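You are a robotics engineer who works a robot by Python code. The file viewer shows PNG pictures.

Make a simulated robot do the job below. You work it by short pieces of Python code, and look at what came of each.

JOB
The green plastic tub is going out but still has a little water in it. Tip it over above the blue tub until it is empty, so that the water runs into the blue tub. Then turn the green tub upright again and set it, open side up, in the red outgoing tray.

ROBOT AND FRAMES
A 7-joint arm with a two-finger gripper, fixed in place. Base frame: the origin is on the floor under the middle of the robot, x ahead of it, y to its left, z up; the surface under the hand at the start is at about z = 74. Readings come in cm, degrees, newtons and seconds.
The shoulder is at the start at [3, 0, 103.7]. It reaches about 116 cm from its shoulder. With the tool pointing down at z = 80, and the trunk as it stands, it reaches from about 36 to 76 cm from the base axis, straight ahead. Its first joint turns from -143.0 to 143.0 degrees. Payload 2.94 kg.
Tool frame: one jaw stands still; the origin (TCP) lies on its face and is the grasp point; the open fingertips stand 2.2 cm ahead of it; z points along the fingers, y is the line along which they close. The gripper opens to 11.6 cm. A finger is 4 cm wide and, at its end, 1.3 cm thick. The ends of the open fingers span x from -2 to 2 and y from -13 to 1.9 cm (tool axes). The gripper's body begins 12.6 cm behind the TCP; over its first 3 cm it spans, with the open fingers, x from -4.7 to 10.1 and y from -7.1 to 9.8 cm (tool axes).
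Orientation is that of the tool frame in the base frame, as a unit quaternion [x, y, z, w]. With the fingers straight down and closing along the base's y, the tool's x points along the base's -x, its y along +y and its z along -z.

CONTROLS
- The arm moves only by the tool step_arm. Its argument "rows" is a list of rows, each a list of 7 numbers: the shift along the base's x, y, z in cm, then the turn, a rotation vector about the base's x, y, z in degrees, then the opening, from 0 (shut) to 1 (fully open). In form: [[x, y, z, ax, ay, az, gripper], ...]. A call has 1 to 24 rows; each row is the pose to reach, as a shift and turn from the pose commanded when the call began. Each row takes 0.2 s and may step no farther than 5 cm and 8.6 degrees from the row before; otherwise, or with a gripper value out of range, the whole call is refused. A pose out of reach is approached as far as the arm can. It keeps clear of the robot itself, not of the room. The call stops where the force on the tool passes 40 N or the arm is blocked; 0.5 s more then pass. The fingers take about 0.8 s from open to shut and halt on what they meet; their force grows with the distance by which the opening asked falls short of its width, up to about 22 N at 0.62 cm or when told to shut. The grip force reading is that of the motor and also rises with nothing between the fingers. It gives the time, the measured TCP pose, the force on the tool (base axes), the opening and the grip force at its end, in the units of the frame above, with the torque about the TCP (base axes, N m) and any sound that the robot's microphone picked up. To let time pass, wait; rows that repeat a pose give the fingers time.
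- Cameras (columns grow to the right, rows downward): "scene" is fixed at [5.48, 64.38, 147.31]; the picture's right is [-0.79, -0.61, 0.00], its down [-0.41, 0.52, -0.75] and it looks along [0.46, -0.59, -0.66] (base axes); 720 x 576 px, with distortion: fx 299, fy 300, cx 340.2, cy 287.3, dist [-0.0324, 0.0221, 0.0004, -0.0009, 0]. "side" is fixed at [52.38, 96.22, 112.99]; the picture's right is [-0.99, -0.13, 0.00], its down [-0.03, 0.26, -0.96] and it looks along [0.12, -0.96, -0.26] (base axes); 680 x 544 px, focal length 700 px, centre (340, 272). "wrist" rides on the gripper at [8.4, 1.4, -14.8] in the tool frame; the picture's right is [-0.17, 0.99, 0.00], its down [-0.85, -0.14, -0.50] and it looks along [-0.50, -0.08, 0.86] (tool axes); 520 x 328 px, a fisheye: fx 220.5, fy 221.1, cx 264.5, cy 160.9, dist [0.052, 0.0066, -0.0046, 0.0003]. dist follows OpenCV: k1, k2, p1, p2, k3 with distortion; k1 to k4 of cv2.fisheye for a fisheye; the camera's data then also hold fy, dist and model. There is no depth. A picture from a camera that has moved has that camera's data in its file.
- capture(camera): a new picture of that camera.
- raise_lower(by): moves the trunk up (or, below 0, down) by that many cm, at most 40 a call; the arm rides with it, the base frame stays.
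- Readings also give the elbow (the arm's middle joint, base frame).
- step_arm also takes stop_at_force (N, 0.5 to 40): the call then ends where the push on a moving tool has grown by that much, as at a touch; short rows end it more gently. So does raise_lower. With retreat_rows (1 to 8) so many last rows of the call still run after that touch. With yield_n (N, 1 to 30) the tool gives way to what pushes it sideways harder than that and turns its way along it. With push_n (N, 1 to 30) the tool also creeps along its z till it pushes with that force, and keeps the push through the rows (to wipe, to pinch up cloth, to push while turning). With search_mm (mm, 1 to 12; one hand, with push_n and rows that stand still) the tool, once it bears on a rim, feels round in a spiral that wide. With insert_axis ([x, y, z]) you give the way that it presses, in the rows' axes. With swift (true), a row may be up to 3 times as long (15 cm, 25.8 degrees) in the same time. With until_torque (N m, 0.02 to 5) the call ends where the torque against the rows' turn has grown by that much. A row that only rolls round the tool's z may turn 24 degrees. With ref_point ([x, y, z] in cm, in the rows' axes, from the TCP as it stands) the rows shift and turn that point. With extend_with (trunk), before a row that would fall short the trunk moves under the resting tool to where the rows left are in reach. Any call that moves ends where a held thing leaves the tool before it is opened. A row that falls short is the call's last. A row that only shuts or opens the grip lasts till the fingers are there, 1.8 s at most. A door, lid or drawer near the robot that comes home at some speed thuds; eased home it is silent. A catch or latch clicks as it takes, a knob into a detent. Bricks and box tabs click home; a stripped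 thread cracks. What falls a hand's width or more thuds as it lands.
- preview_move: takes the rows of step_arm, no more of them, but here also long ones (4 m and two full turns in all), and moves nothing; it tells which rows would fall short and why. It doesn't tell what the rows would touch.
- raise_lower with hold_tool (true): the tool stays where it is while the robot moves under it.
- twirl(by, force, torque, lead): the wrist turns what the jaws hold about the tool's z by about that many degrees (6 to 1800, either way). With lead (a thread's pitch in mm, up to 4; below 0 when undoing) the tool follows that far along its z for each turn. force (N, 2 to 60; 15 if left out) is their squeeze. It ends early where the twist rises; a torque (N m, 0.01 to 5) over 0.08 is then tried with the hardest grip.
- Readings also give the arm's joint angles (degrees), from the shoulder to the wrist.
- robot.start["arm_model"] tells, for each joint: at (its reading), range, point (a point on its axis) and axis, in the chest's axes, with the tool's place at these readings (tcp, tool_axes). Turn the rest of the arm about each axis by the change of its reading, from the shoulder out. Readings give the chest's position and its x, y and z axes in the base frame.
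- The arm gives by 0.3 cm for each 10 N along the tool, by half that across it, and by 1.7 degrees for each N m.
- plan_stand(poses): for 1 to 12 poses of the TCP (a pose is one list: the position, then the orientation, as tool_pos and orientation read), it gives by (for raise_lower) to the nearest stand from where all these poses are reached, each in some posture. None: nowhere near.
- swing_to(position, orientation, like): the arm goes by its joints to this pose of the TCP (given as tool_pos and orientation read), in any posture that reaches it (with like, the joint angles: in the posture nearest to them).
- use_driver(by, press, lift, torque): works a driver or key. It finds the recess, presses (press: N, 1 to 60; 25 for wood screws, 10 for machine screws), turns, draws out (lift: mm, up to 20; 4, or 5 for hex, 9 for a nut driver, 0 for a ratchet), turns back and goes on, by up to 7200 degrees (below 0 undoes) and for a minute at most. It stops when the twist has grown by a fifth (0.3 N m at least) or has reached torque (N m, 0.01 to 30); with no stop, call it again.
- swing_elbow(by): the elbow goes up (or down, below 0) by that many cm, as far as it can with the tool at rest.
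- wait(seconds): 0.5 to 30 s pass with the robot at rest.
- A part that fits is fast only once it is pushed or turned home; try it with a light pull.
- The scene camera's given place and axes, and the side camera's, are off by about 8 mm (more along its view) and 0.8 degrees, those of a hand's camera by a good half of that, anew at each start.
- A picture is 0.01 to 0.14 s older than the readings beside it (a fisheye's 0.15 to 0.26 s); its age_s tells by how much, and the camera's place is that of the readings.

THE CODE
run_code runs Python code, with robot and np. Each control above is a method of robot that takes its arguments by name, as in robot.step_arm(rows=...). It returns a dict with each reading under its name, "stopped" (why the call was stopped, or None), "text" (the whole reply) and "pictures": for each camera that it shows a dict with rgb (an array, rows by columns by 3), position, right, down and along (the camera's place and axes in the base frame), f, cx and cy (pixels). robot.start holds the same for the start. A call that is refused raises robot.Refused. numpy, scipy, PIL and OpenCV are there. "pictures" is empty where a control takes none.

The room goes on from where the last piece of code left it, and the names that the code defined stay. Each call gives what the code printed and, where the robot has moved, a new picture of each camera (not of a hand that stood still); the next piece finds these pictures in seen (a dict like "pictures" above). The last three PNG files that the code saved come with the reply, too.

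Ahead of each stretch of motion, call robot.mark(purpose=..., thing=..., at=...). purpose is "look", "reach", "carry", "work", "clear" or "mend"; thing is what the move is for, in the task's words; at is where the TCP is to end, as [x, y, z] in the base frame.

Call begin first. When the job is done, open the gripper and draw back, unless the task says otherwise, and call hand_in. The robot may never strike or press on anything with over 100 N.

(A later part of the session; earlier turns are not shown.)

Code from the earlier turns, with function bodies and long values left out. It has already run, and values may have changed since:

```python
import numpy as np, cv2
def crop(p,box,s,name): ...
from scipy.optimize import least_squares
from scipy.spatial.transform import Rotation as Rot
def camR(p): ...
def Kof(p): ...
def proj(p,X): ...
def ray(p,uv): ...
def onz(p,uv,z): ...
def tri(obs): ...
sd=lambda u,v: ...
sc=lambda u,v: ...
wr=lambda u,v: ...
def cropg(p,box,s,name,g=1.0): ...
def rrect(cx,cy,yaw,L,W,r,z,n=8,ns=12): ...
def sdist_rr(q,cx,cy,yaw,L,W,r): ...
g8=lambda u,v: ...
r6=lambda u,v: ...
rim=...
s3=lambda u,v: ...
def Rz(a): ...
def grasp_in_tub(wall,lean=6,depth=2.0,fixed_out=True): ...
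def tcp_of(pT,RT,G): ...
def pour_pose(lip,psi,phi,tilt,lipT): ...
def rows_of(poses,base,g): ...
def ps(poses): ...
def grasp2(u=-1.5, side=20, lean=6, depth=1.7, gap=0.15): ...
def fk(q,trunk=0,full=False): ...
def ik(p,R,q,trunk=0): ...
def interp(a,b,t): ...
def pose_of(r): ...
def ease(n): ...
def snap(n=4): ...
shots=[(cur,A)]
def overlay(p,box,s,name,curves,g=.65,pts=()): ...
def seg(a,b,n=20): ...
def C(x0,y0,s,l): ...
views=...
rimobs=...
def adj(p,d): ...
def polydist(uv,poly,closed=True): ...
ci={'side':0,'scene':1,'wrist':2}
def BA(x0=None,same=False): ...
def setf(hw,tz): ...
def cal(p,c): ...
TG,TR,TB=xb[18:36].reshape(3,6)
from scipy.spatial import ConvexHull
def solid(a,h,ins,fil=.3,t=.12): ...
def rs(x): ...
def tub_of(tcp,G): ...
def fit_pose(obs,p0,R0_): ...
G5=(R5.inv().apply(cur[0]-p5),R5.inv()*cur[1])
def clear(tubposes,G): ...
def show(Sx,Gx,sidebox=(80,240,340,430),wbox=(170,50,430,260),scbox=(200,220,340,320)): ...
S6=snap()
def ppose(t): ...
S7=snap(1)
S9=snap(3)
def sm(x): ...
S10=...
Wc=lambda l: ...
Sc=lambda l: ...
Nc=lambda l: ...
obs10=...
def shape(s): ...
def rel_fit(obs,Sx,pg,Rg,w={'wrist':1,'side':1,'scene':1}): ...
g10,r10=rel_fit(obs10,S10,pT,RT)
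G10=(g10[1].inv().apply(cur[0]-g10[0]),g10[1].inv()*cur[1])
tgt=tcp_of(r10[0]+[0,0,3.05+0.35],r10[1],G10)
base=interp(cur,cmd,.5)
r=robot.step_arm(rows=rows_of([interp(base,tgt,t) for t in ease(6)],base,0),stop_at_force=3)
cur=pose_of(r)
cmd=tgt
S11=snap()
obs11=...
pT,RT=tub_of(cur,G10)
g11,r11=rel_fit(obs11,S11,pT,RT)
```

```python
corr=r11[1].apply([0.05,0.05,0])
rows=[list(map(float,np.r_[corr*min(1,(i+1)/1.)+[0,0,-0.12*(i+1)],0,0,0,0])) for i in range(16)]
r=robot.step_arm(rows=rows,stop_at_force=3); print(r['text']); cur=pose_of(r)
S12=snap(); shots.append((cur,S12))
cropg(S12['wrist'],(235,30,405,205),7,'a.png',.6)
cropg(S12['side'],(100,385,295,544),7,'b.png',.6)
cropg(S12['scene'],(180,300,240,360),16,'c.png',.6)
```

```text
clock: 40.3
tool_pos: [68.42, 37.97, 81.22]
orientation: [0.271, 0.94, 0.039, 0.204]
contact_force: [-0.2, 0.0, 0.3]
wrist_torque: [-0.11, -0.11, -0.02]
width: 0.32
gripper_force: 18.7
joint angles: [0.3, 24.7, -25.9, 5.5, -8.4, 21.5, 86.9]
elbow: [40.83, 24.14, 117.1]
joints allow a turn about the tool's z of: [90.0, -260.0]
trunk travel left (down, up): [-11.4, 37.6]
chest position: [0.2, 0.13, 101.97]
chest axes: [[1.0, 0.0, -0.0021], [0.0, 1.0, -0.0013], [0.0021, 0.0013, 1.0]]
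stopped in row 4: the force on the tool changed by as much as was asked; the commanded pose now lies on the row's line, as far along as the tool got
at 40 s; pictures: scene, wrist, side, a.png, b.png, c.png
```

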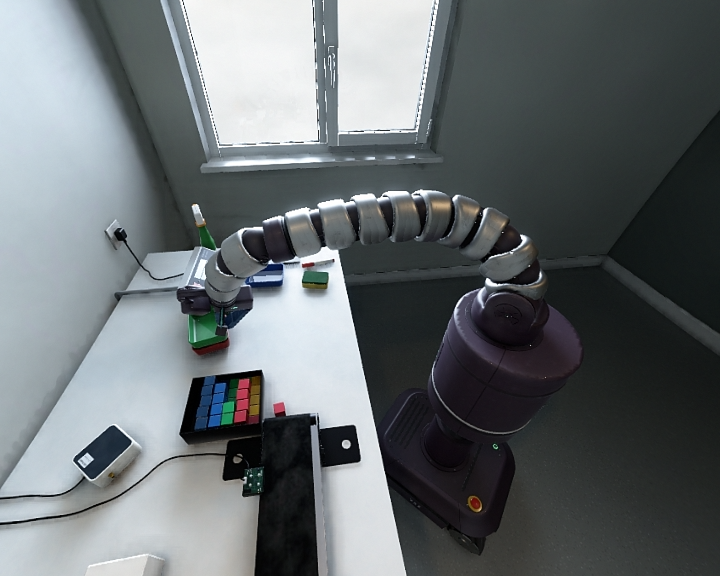

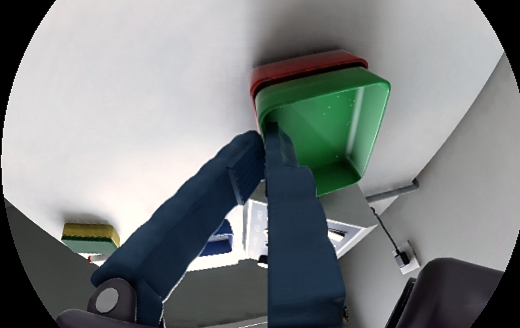

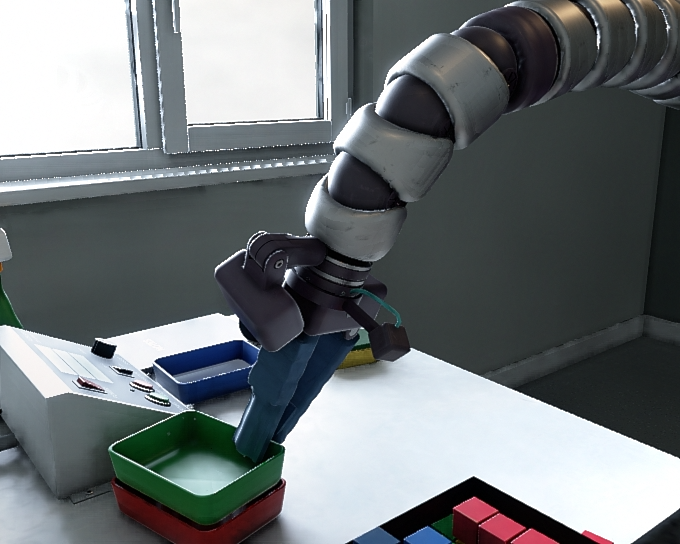

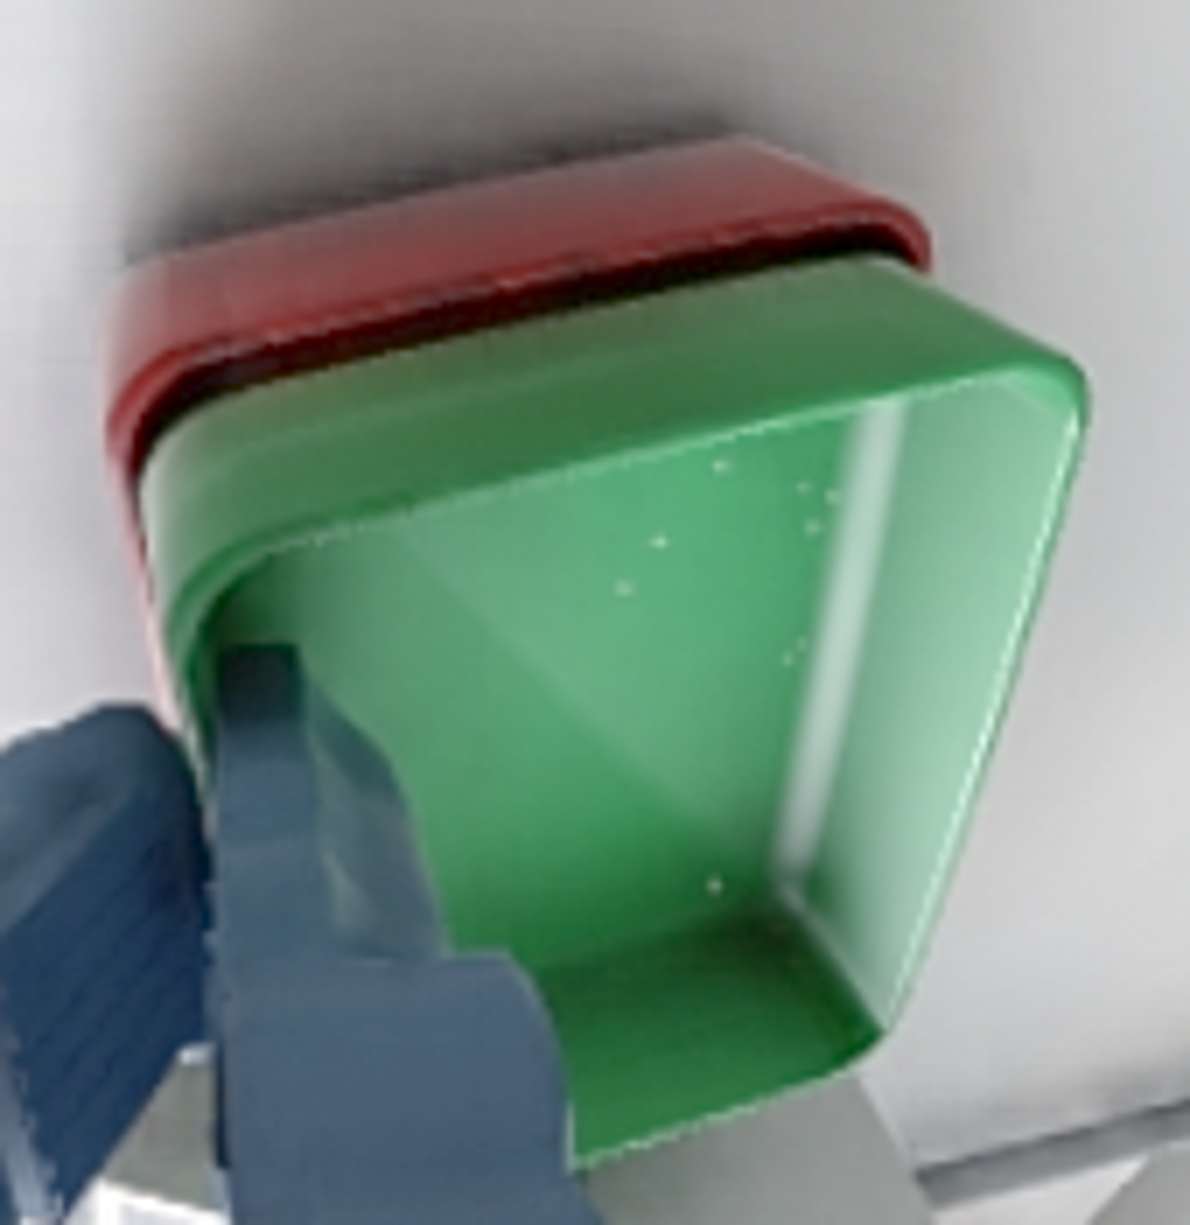

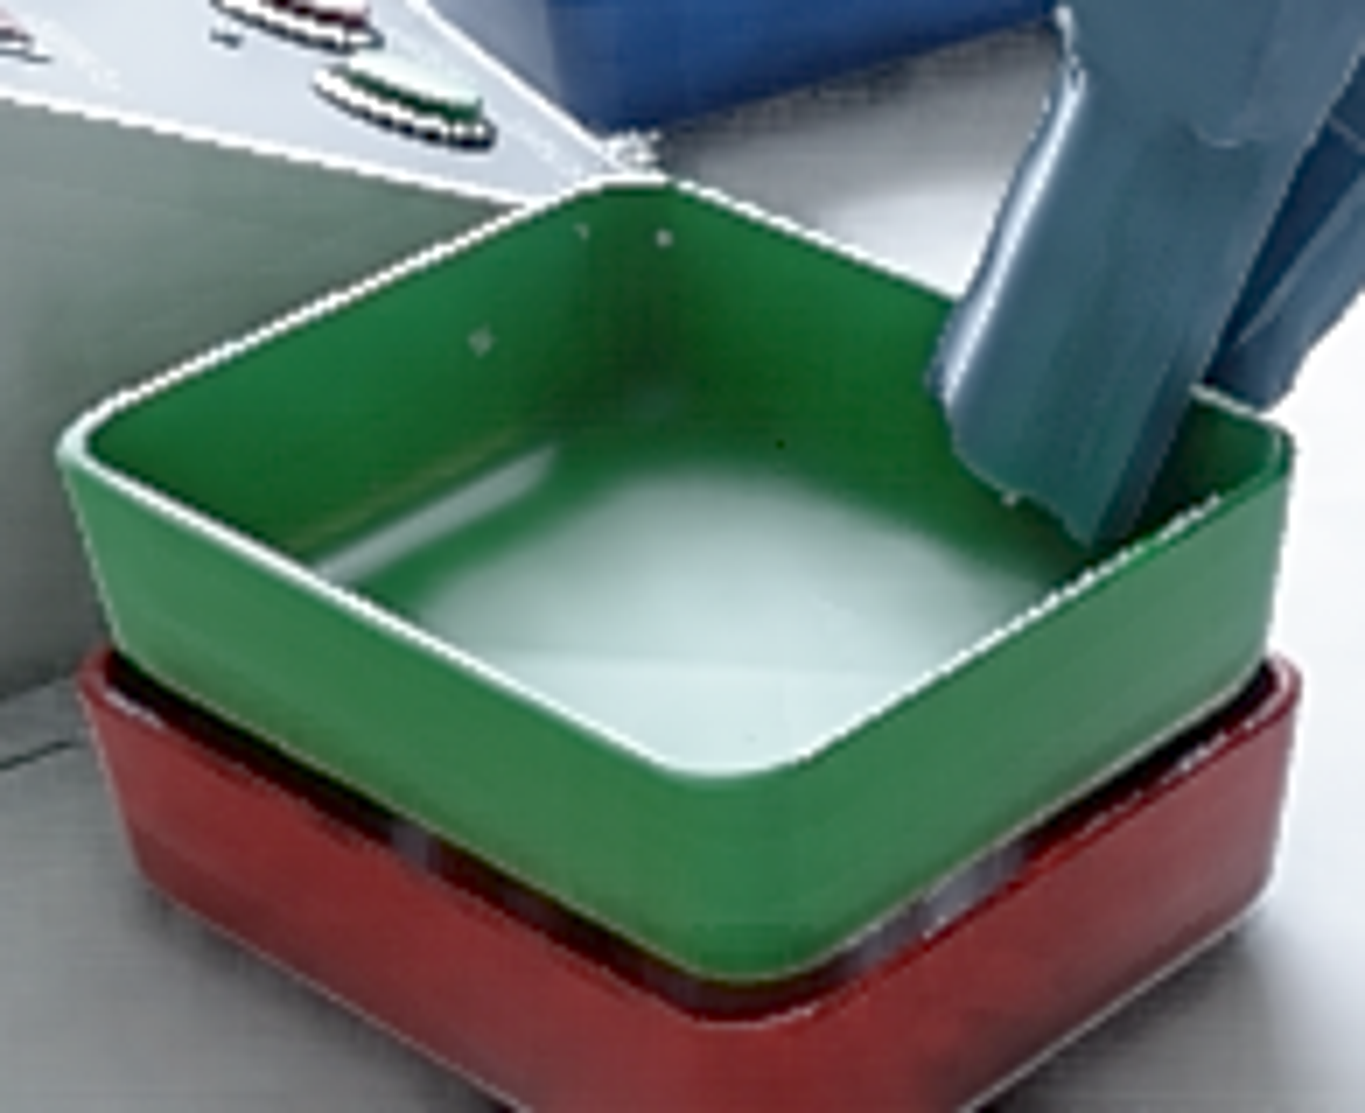

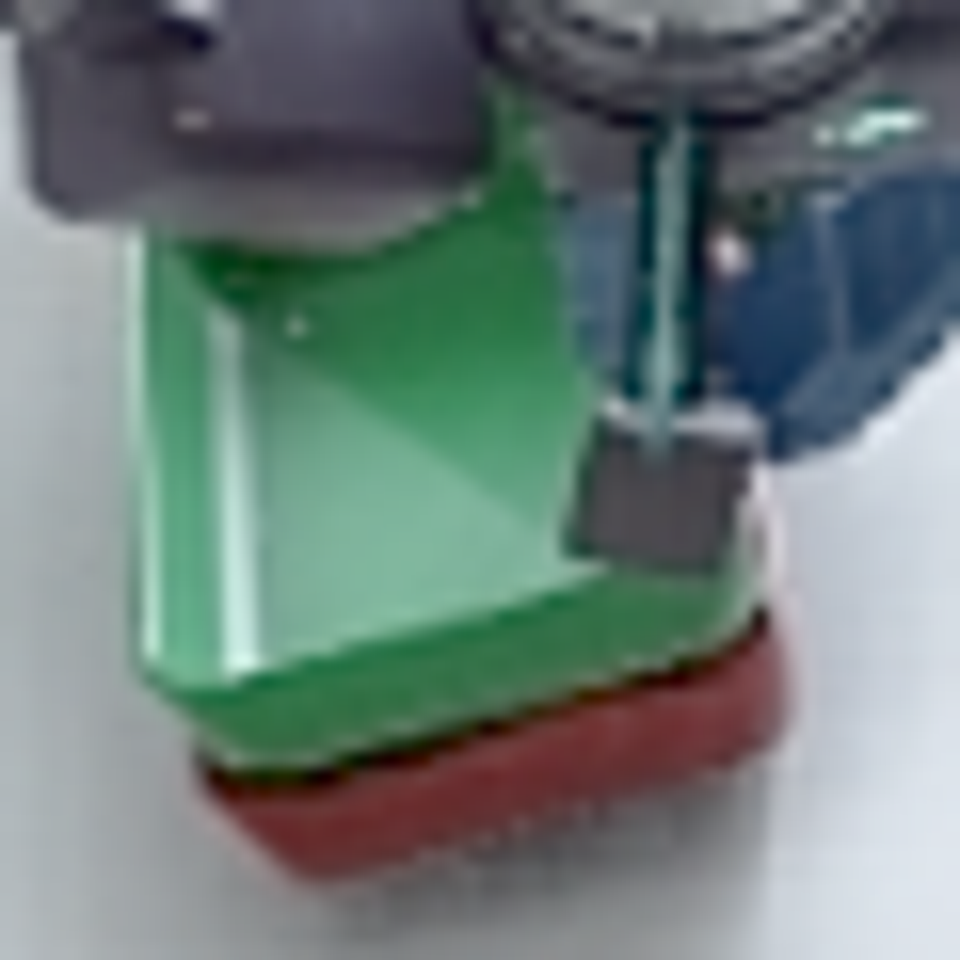

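```python
obs12=[('r','wrist','rim',Wc([(163,700),(142,600),(125,500),(120,440),(137,395),(175,365),(250,342),(400,307),(600,261),(780,220),(850,209),(895,218),(920,250)])),
obs10[1],obs10[2],
('r','wrist','sil',Wc([(105,350),(122,280),(200,248),(400,198),(600,156),(725,132),(800,156),(880,195),(928,228)])),
('g','side','rim',Sc([(70,450),(104,413),(200,364),(350,292),(500,224),(590,184),(640,176),(700,187),(800,228),(950,294),(1220,398),(1265,422),(1283,450),(1255,485),(1150,545),(1000,636),(850,731),(785,770),(718,781),(660,768),(550,709),(400,628),(250,548),(120,482)])),
('g','side','sil',Sc([(58,458),(72,510),(110,632),(145,676),(250,740),(450,857),(620,953),(695,980),(745,984),(815,960),(950,874),(1100,778),(1215,705),(1262,646),(1279,550),(1295,452)])),
obs10[6],obs10[7],obs10[10],obs10[11]]
pT,RT=tub_of(cur,G10)
g12,r12=rel_fit(obs12,S12,pT,RT)
# table height from marks that touch it
V={k:cal(p,c) for k,(c,p) in views.items()}
print('black tray foot',tri([(V['w0'],C(190,50,5,[(658,303)])[0]),(V['w1'],C(300,10,7,[(231,810)])[0]),(cal(S9['wrist'],'wrist'),C(0,20,6,[(525,743)])[0]),(V['scene'],C(170,355,8,[(760,208)])[0])]))
print('panel foot',tri([(V['w2'],C(360,0,6,[(603,422)])[0]),(V['scene'],C(175,240,10,[(610,697)])[0]),(cal(S7['wrist'],'wrist'),C(170,50,5,[(320,290)])[0])]))
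print([robot.capture(camera='side').get('wrist_torque') for i in range(3)])
cropg(S7['side'],(135,225,275,365),8,'a.png',.55)
cropg(S9['side'],(140,195,280,335),8,'b.png',.55)
cropg(S6['side'],(135,315,265,385),10,'c.png',.55)
```

```text
r wrist rim 0.48; g wrist rim 0.27; g wrist sil 0.25; r wrist sil 0.66; g side rim 0.36; g side sil 0.52; r side rim 0.45; r side sil 0.59; r scene rim 0.24; r scene sil 0.25; 
cams [-0.15  0.17 -0.08  0.03  0.09  0.11 -0.13  0.06 -0.02  0.09  0.1  -0.01
 -0.07  0.05 -0.1  -0.17  0.04 -0.17]
shape [13.44 10.2   1.19  0.17  3.1   0.44  0.13]
green [73.28 40.89 80.63] [-30.65  -0.2   -0.15] red [ 73.22  41.04  77.31 -30.44]
green in red [ 0.13 -0.1   3.32] [-0.21 -0.2  -0.15]
black tray foot (array([48.29, 41.41, 74.22]), [array([-0.5,  0.6]), array([0.3, 0.4]), array([-0.9,  0.1]), array([-0.4,  0.6])])
panel foot (array([76.49, 29.17, 74.28]), [array([1.1, 0.9]), array([-0.4,  0.2]), array([-1.3,  1.1])])
[None, None, None]
at 40 s; pictures: a.png, b.png, c.png
```

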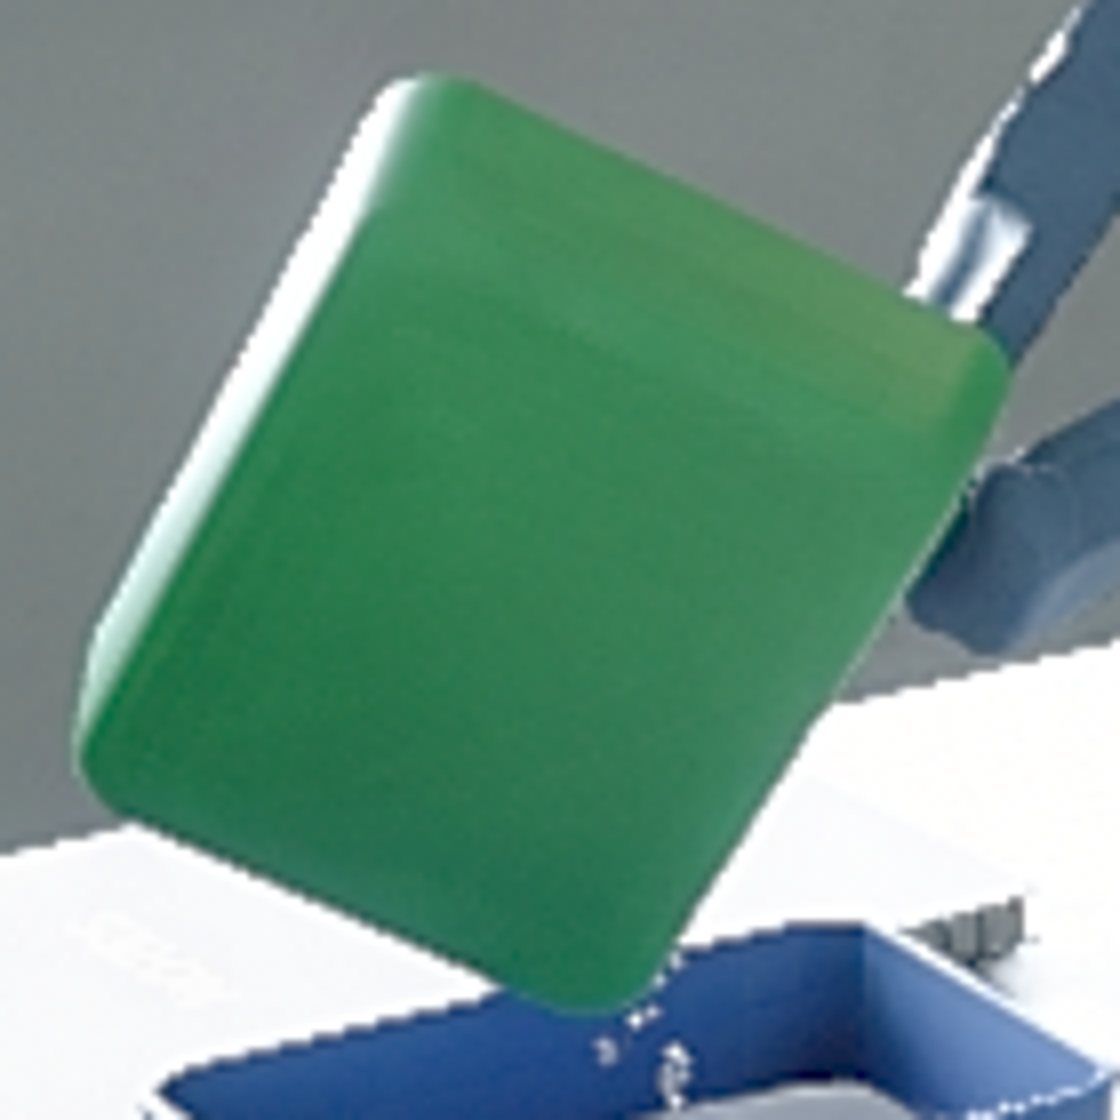

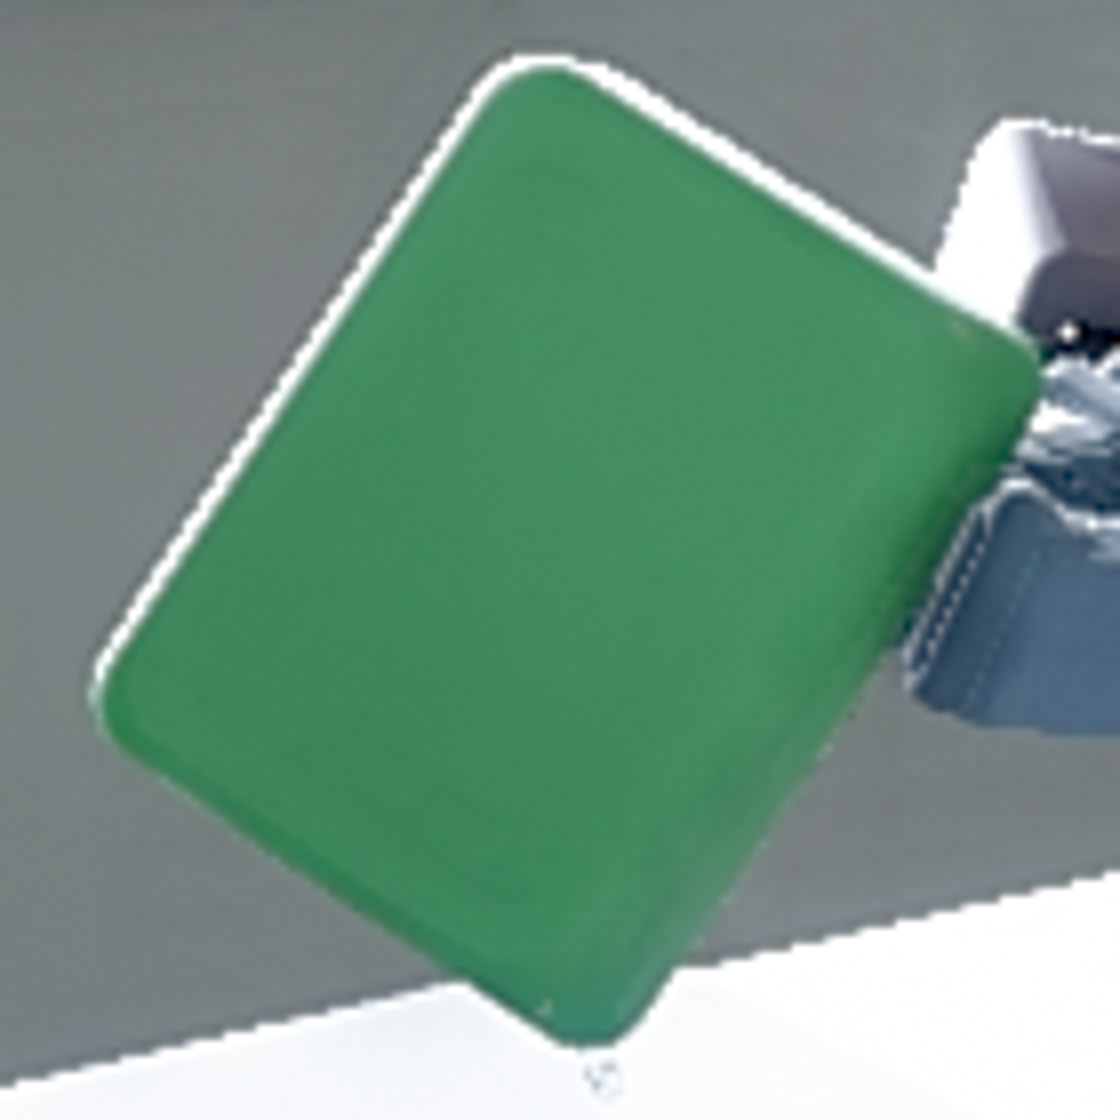

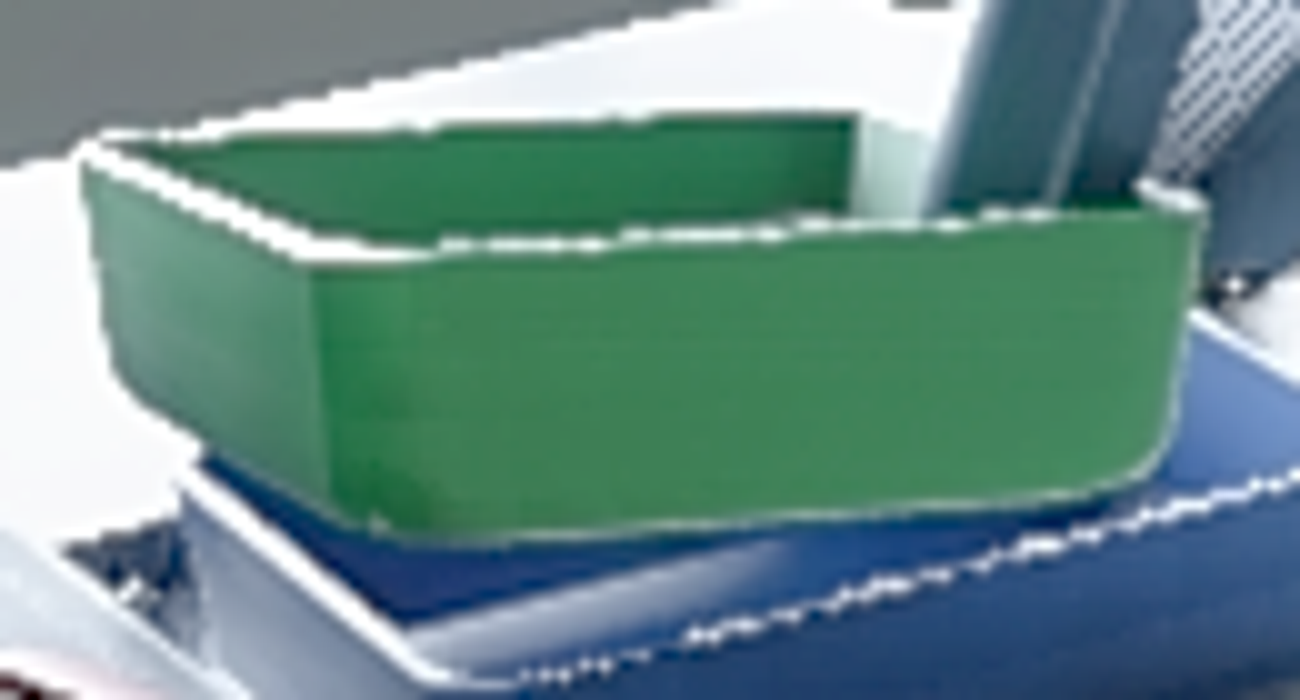

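```python
RR=r12[1]; base=cur
bc=g12[0]+g12[1].apply([0,0,-3.25])
dl=np.array([-9.7,13.0,0]); dl/=np.linalg.norm(dl)      # downhill direction, square to the diagonal
axd=np.cross([0,0,1],RR.apply(dl))
def moved(ang,off):
    Rt=Rot.from_rotvec(axd*np.radians(ang)); return bc+Rt.apply(base[0]-bc)+RR.apply(off),Rt*base[1]
keys=[(0.5,[.08,-.08,.08]),(1.3,[.16,-.12,.08]),(2.2,[.16,-.12,.08]),(2.8,[.16,-.12,.08]),(3,[.12,-.1,.08]),(3,[0,0,.08]),(3,[-.13,.12,.08]),(3,[-.26,.24,.08]),(3,[-.36,.34,.08])]
robot.mark(purpose='carry',thing='green plastic tub into the red outgoing tray',at=[68.2,38.3,80.3])
r=robot.step_arm(rows=rows_of([moved(*k) for k in keys],base,0),stop_at_force=2.5); print(r['text']); cur=pose_of(r); cmd=moved(*keys[-1]); print(cmd[0],np.degrees((cur[1]*cmd[1].inv()).as_rotvec()))
S13=snap(); shots.append((cur,S13))
cropg(S13['wrist'],(235,30,405,205),7,'a.png',.6)
cropg(S13['side'],(100,385,295,544),7,'b.png',.6)
cropg(S13['scene'],(180,300,240,360),16,'c.png',.6)
```

```text
clock: 42.4
tool_pos: [68.16, 38.59, 81.55]
orientation: [0.265, 0.94, 0.015, 0.212]
contact_force: [0.6, 0.1, -0.9]
wrist_torque: [-0.01, -0.01, 0.02]
width: 0.32
gripper_force: 19.1
joint angles: [-2.8, 25.8, -24.8, 4.2, -13.2, 23.6, 87.5]
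elbow: [40.68, 25.12, 115.92]
joints allow a turn about the tool's z of: [80.0, -260.0]
trunk travel left (down, up): [-11.4, 37.6]
chest position: [0.21, 0.14, 101.97]
chest axes: [[1.0, 0.0, -0.0021], [0.0, 1.0, -0.0015], [0.0021, 0.0015, 1.0]]
[68.26 38.65 81.42] [0.01 0.19 0.04]
at 42 s; pictures: scene, wrist, side, a.png, b.png, c.png
```

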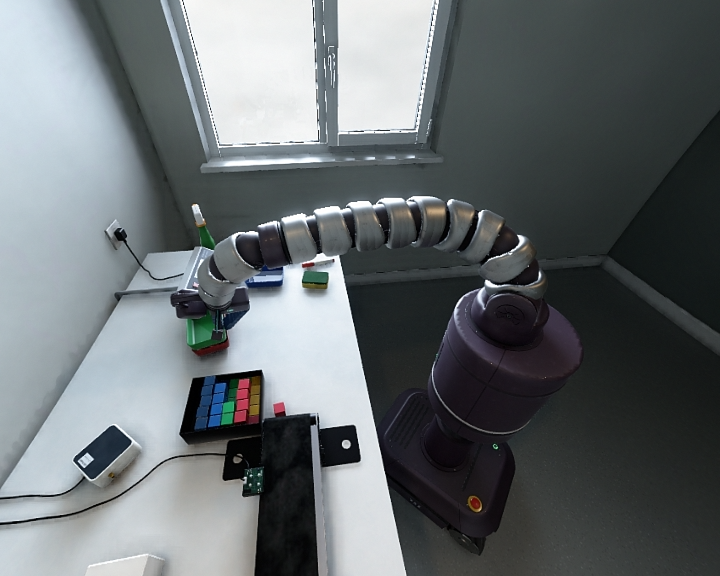

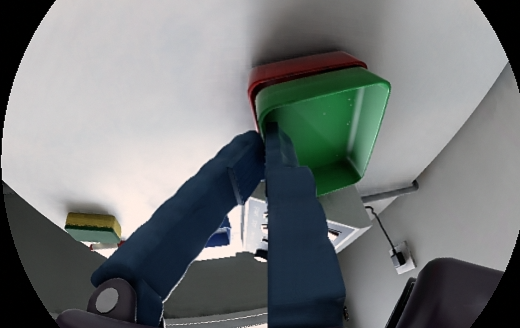

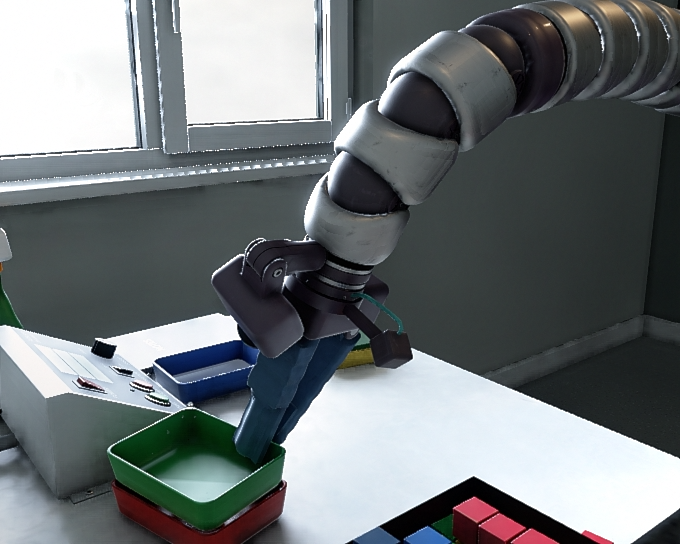

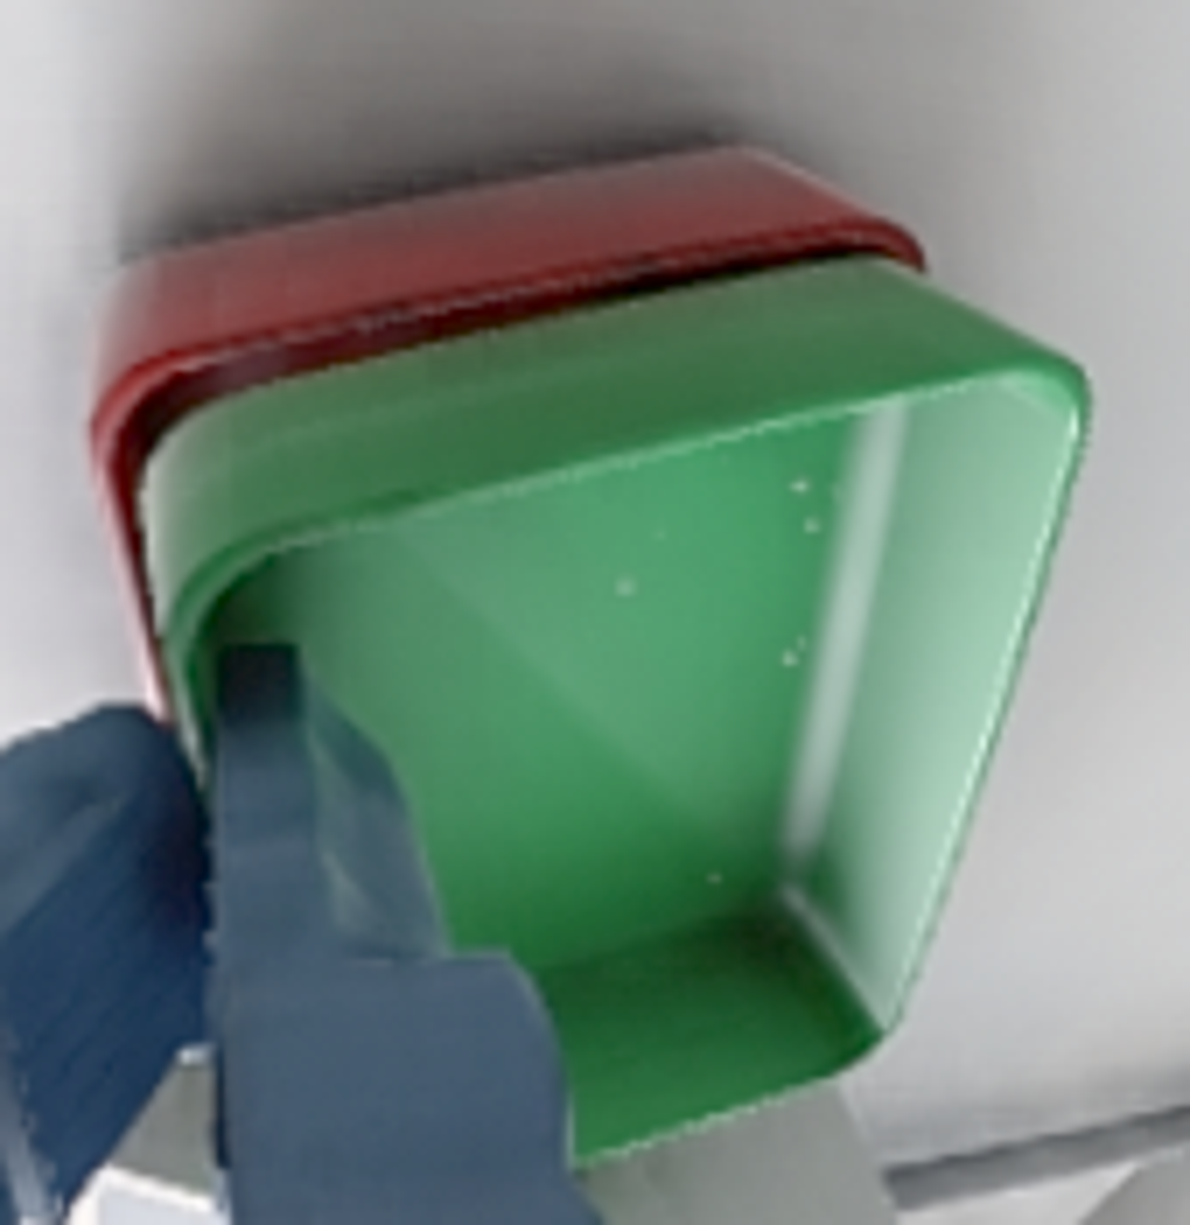

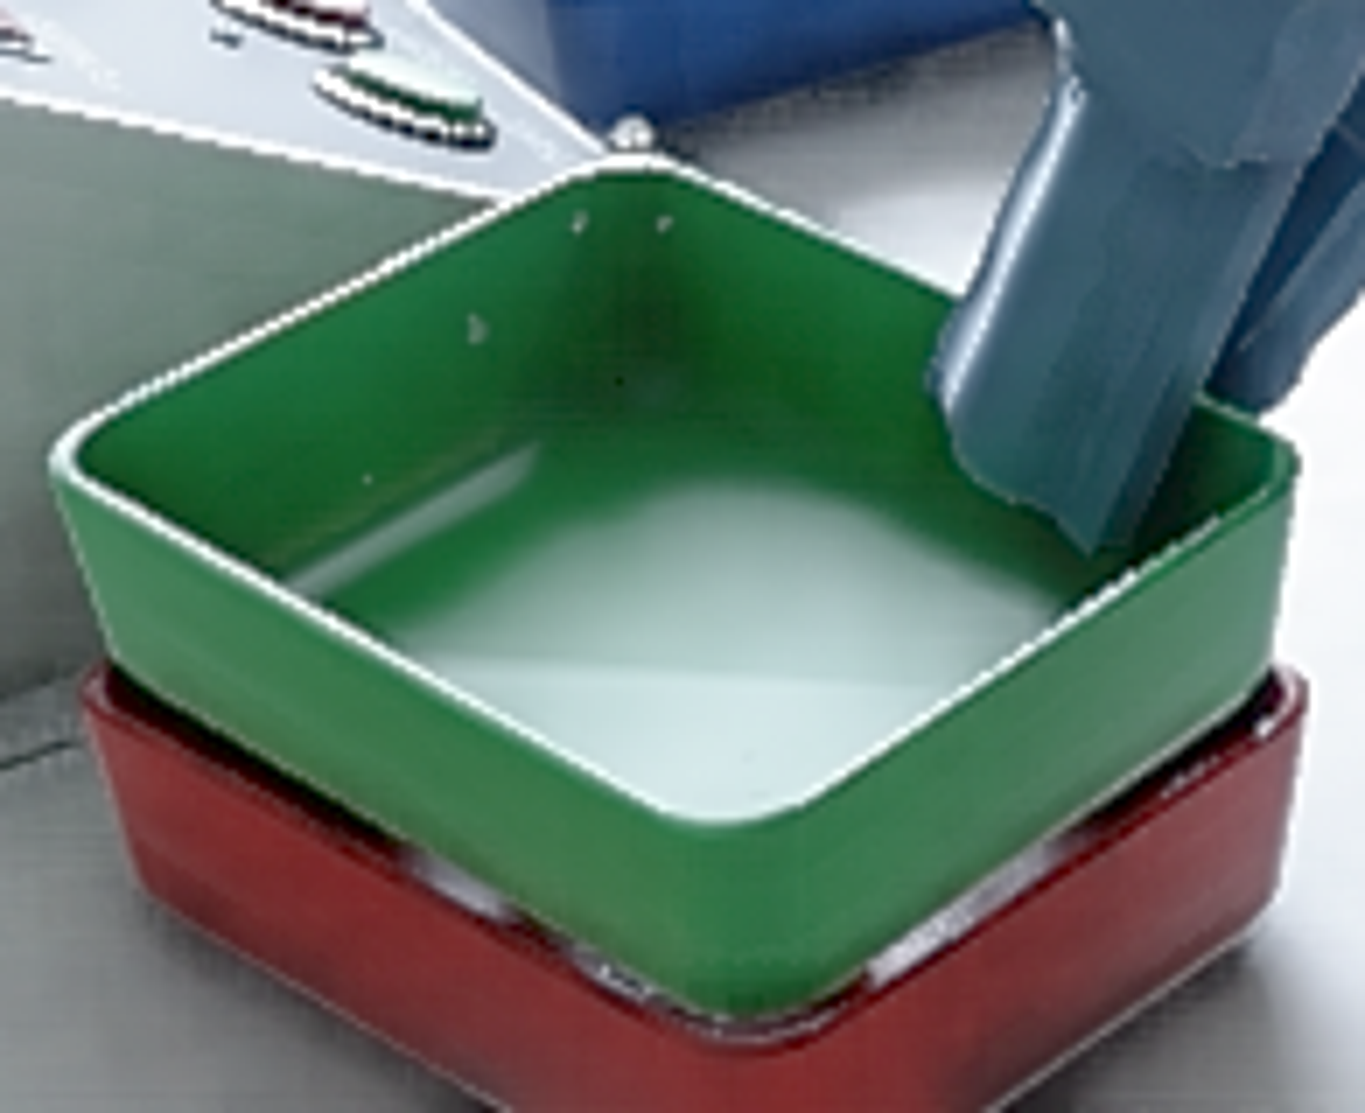

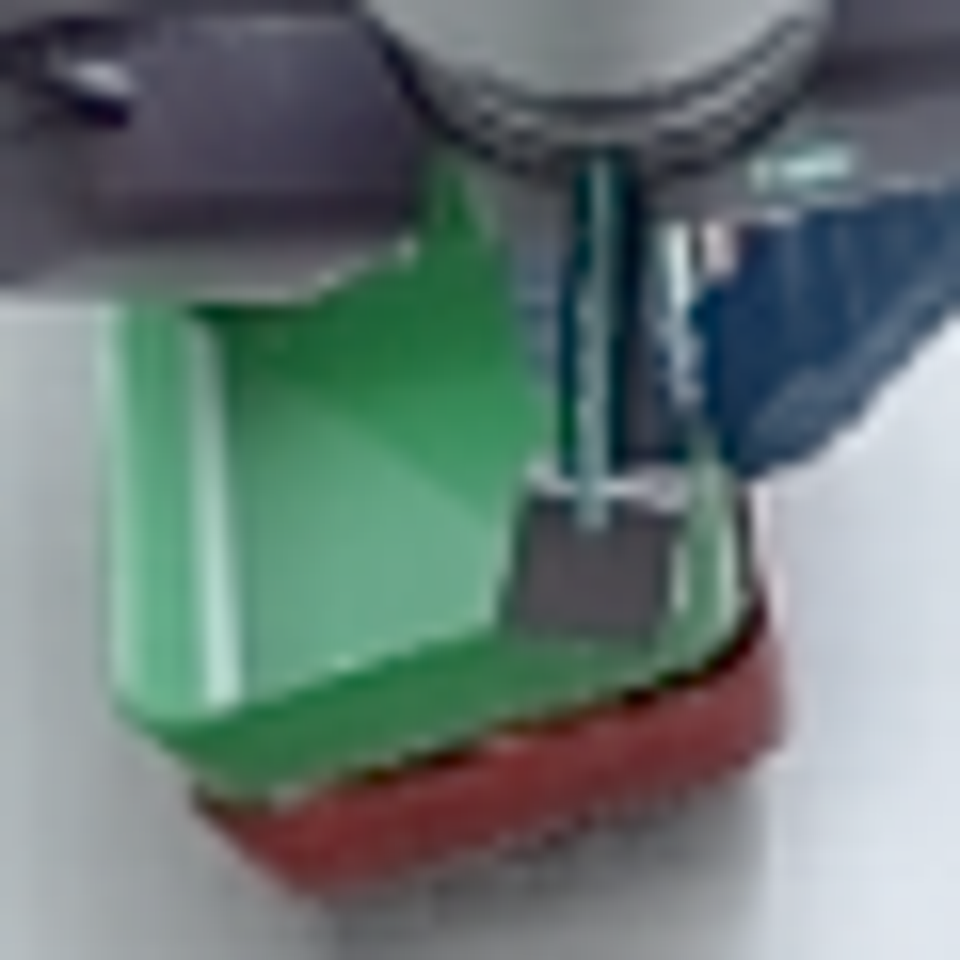

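```python
obs13=[('r','wrist','rim',Wc([(156,700),(133,600),(112,500),(107,435),(125,393),(165,364),(250,342),(400,312),(600,272),(780,236),(850,226),(892,233),(914,258)])),
obs10[1],obs10[2],
('r','wrist','sil',Wc([(93,350),(115,275),(200,243),(400,200),(600,161),(725,143),(800,170),(880,211),(920,245)])),
('g','side','rim',Sc([(63,467),(98,428),(200,370),(350,292),(500,213),(580,172),(635,160),(690,174),(800,224),(950,294),(1220,408),(1265,432),(1287,462),(1258,500),(1150,567),(1000,665),(850,767),(785,810),(715,827),(655,812),(550,748),(400,662),(250,575),(120,504)])),
('g','side','sil',Sc([(50,470),(66,525),(108,655),(145,695),(250,762),(450,886),(620,985),(695,1016),(745,1022),(815,993),(950,900),(1100,797),(1215,718),(1266,660),(1283,560),(1299,465)])),
('r','side','rim',Sc([(96,695),(135,733),(250,798),(400,884),(550,968),(680,1037),(750,1049),(820,1032),(950,945),(1100,843),(1230,755),(1293,700)])),
('r','side','sil',Sc([(81,695),(96,750),(133,880),(165,922),(300,1008),(460,1106),(1020,1100),(1150,1003),(1255,920),(1283,850),(1298,760),(1307,695)])),
('g','scene','rim',Nc([(112,330),(114,500),(124,680),(170,722),(240,710),(400,658),(490,632)])),
('r','scene','sil',Nc([(245,855),(315,900),(400,882),(600,820),(750,765)]))]
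pT,RT=tub_of(cur,G10)
g13,r13=rel_fit(obs13,S13,pT,RT)
for nm,(g,rd) in {'12':(g12,r12),'13':(g13,r13)}.items():
    for sx,sy in [(0,0),(-1,1),(1,1),(1,-1),(-1,-1)]:
        c=np.array([6.4*sx,4.8*sy,0]); print(nm,(sx,sy),rd[1].inv().apply(g[0]+g[1].apply(c+[0,0,-3.25])-rd[0])-c)
```

```text
r wrist rim 0.31; g wrist rim 0.32; g wrist sil 0.24; r wrist sil 0.33; g side rim 0.45; g side sil 0.61; r side rim 0.26; r side sil 0.45; g scene rim 0.29; r scene sil 0.44; 
cams [-0.07  0.27 -0.1  -0.05  0.08  0.02 -0.08  0.02 -0.09  0.07  0.08 -0.02
 -0.06  0.06 -0.02 -0.26 -0.   -0.22]
shape [13.38 10.2   1.15  0.17  3.11  0.42  0.17]
green [73.06 41.43 80.77] [-30.51  -1.91  -2.41] red [ 73.06  41.22  77.2  -30.47]
green in red [-0.11  0.18  3.57] [-0.04 -1.91 -2.41]
12 (0, 0) [ 0.14 -0.11  0.07]
12 (-1, 1) [ 0.15 -0.08  0.04]
12 (1, 1) [ 0.15 -0.13  0.08]
12 (1, -1) [ 0.12 -0.13  0.11]
12 (-1, -1) [ 0.12 -0.08  0.06]
13 (0, 0) [-0.    0.05  0.32]
13 (-1, 1) [ 0.01  0.05 -0.09]
13 (1, 1) [0.   0.04 0.34]
13 (1, -1) [-0.02  0.05  0.74]
13 (-1, -1) [-0.01  0.06  0.31]
at 42 s; pictures: none, as the robot has not moved
```

```python
base=cur; RR=r13[1]
pv=g13[0]+g13[1].apply([-6.4,4.8,-3.25])
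rv=(RR*g13[1].inv()).as_rotvec()
def lev(k,dz):
    Rt=Rot.from_rotvec(rv*k); return pv+Rt.apply(base[0]-pv)+RR.apply([-.16*k,.16*k,dz]),Rt*base[1]
keys=[(k,-.08*min(1,2*k)) for k in (.1,.25,.42,.6,.75,.9,1)]+[(1,-.08-.12*i) for i in range(1,12)]
r=robot.step_arm(rows=rows_of([lev(*k) for k in keys],base,0),stop_at_force=4); print(r['text']); cur=pose_of(r)
pT,RT=tub_of(cur,G10); print(pT,RT.as_euler('ZYX',degrees=True))
S14=snap(); shots.append((cur,S14))
cropg(S14['wrist'],(235,30,405,205),7,'a.png',.6)
cropg(S14['side'],(100,385,295,544),7,'b.png',.6)
cropg(S14['scene'],(180,300,240,360),16,'c.png',.6)
```

```text
clock: 45.9
tool_pos: [68.2, 38.47, 80.31]
orientation: [0.27, 0.94, 0.037, 0.204]
contact_force: [0.3, 0.1, 1.3]
wrist_torque: [-0.03, -0.02, 0.0]
width: 0.32
gripper_force: 18.8
joint angles: [-1.0, 25.4, -25.4, 5.2, -10.4, 21.8, 87.8]
elbow: [40.55, 24.38, 116.07]
joints allow a turn about the tool's z of: [90.0, -260.0]
trunk travel left (down, up): [-11.4, 37.6]
chest position: [0.2, 0.13, 101.97]
chest axes: [[1.0, 0.0, -0.0021], [0.0, 1.0, -0.0014], [0.0021, 0.0014, 1.0]]
stopped in row 15: the force on the tool changed by as much as was asked; the commanded pose now lies on the row's line, as far along as the tool got
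[73.23 41.46 79.78] [-30.34  -0.14  -0.24]
at 46 s; pictures: scene, wrist, side, a.png, b.png, c.png
```

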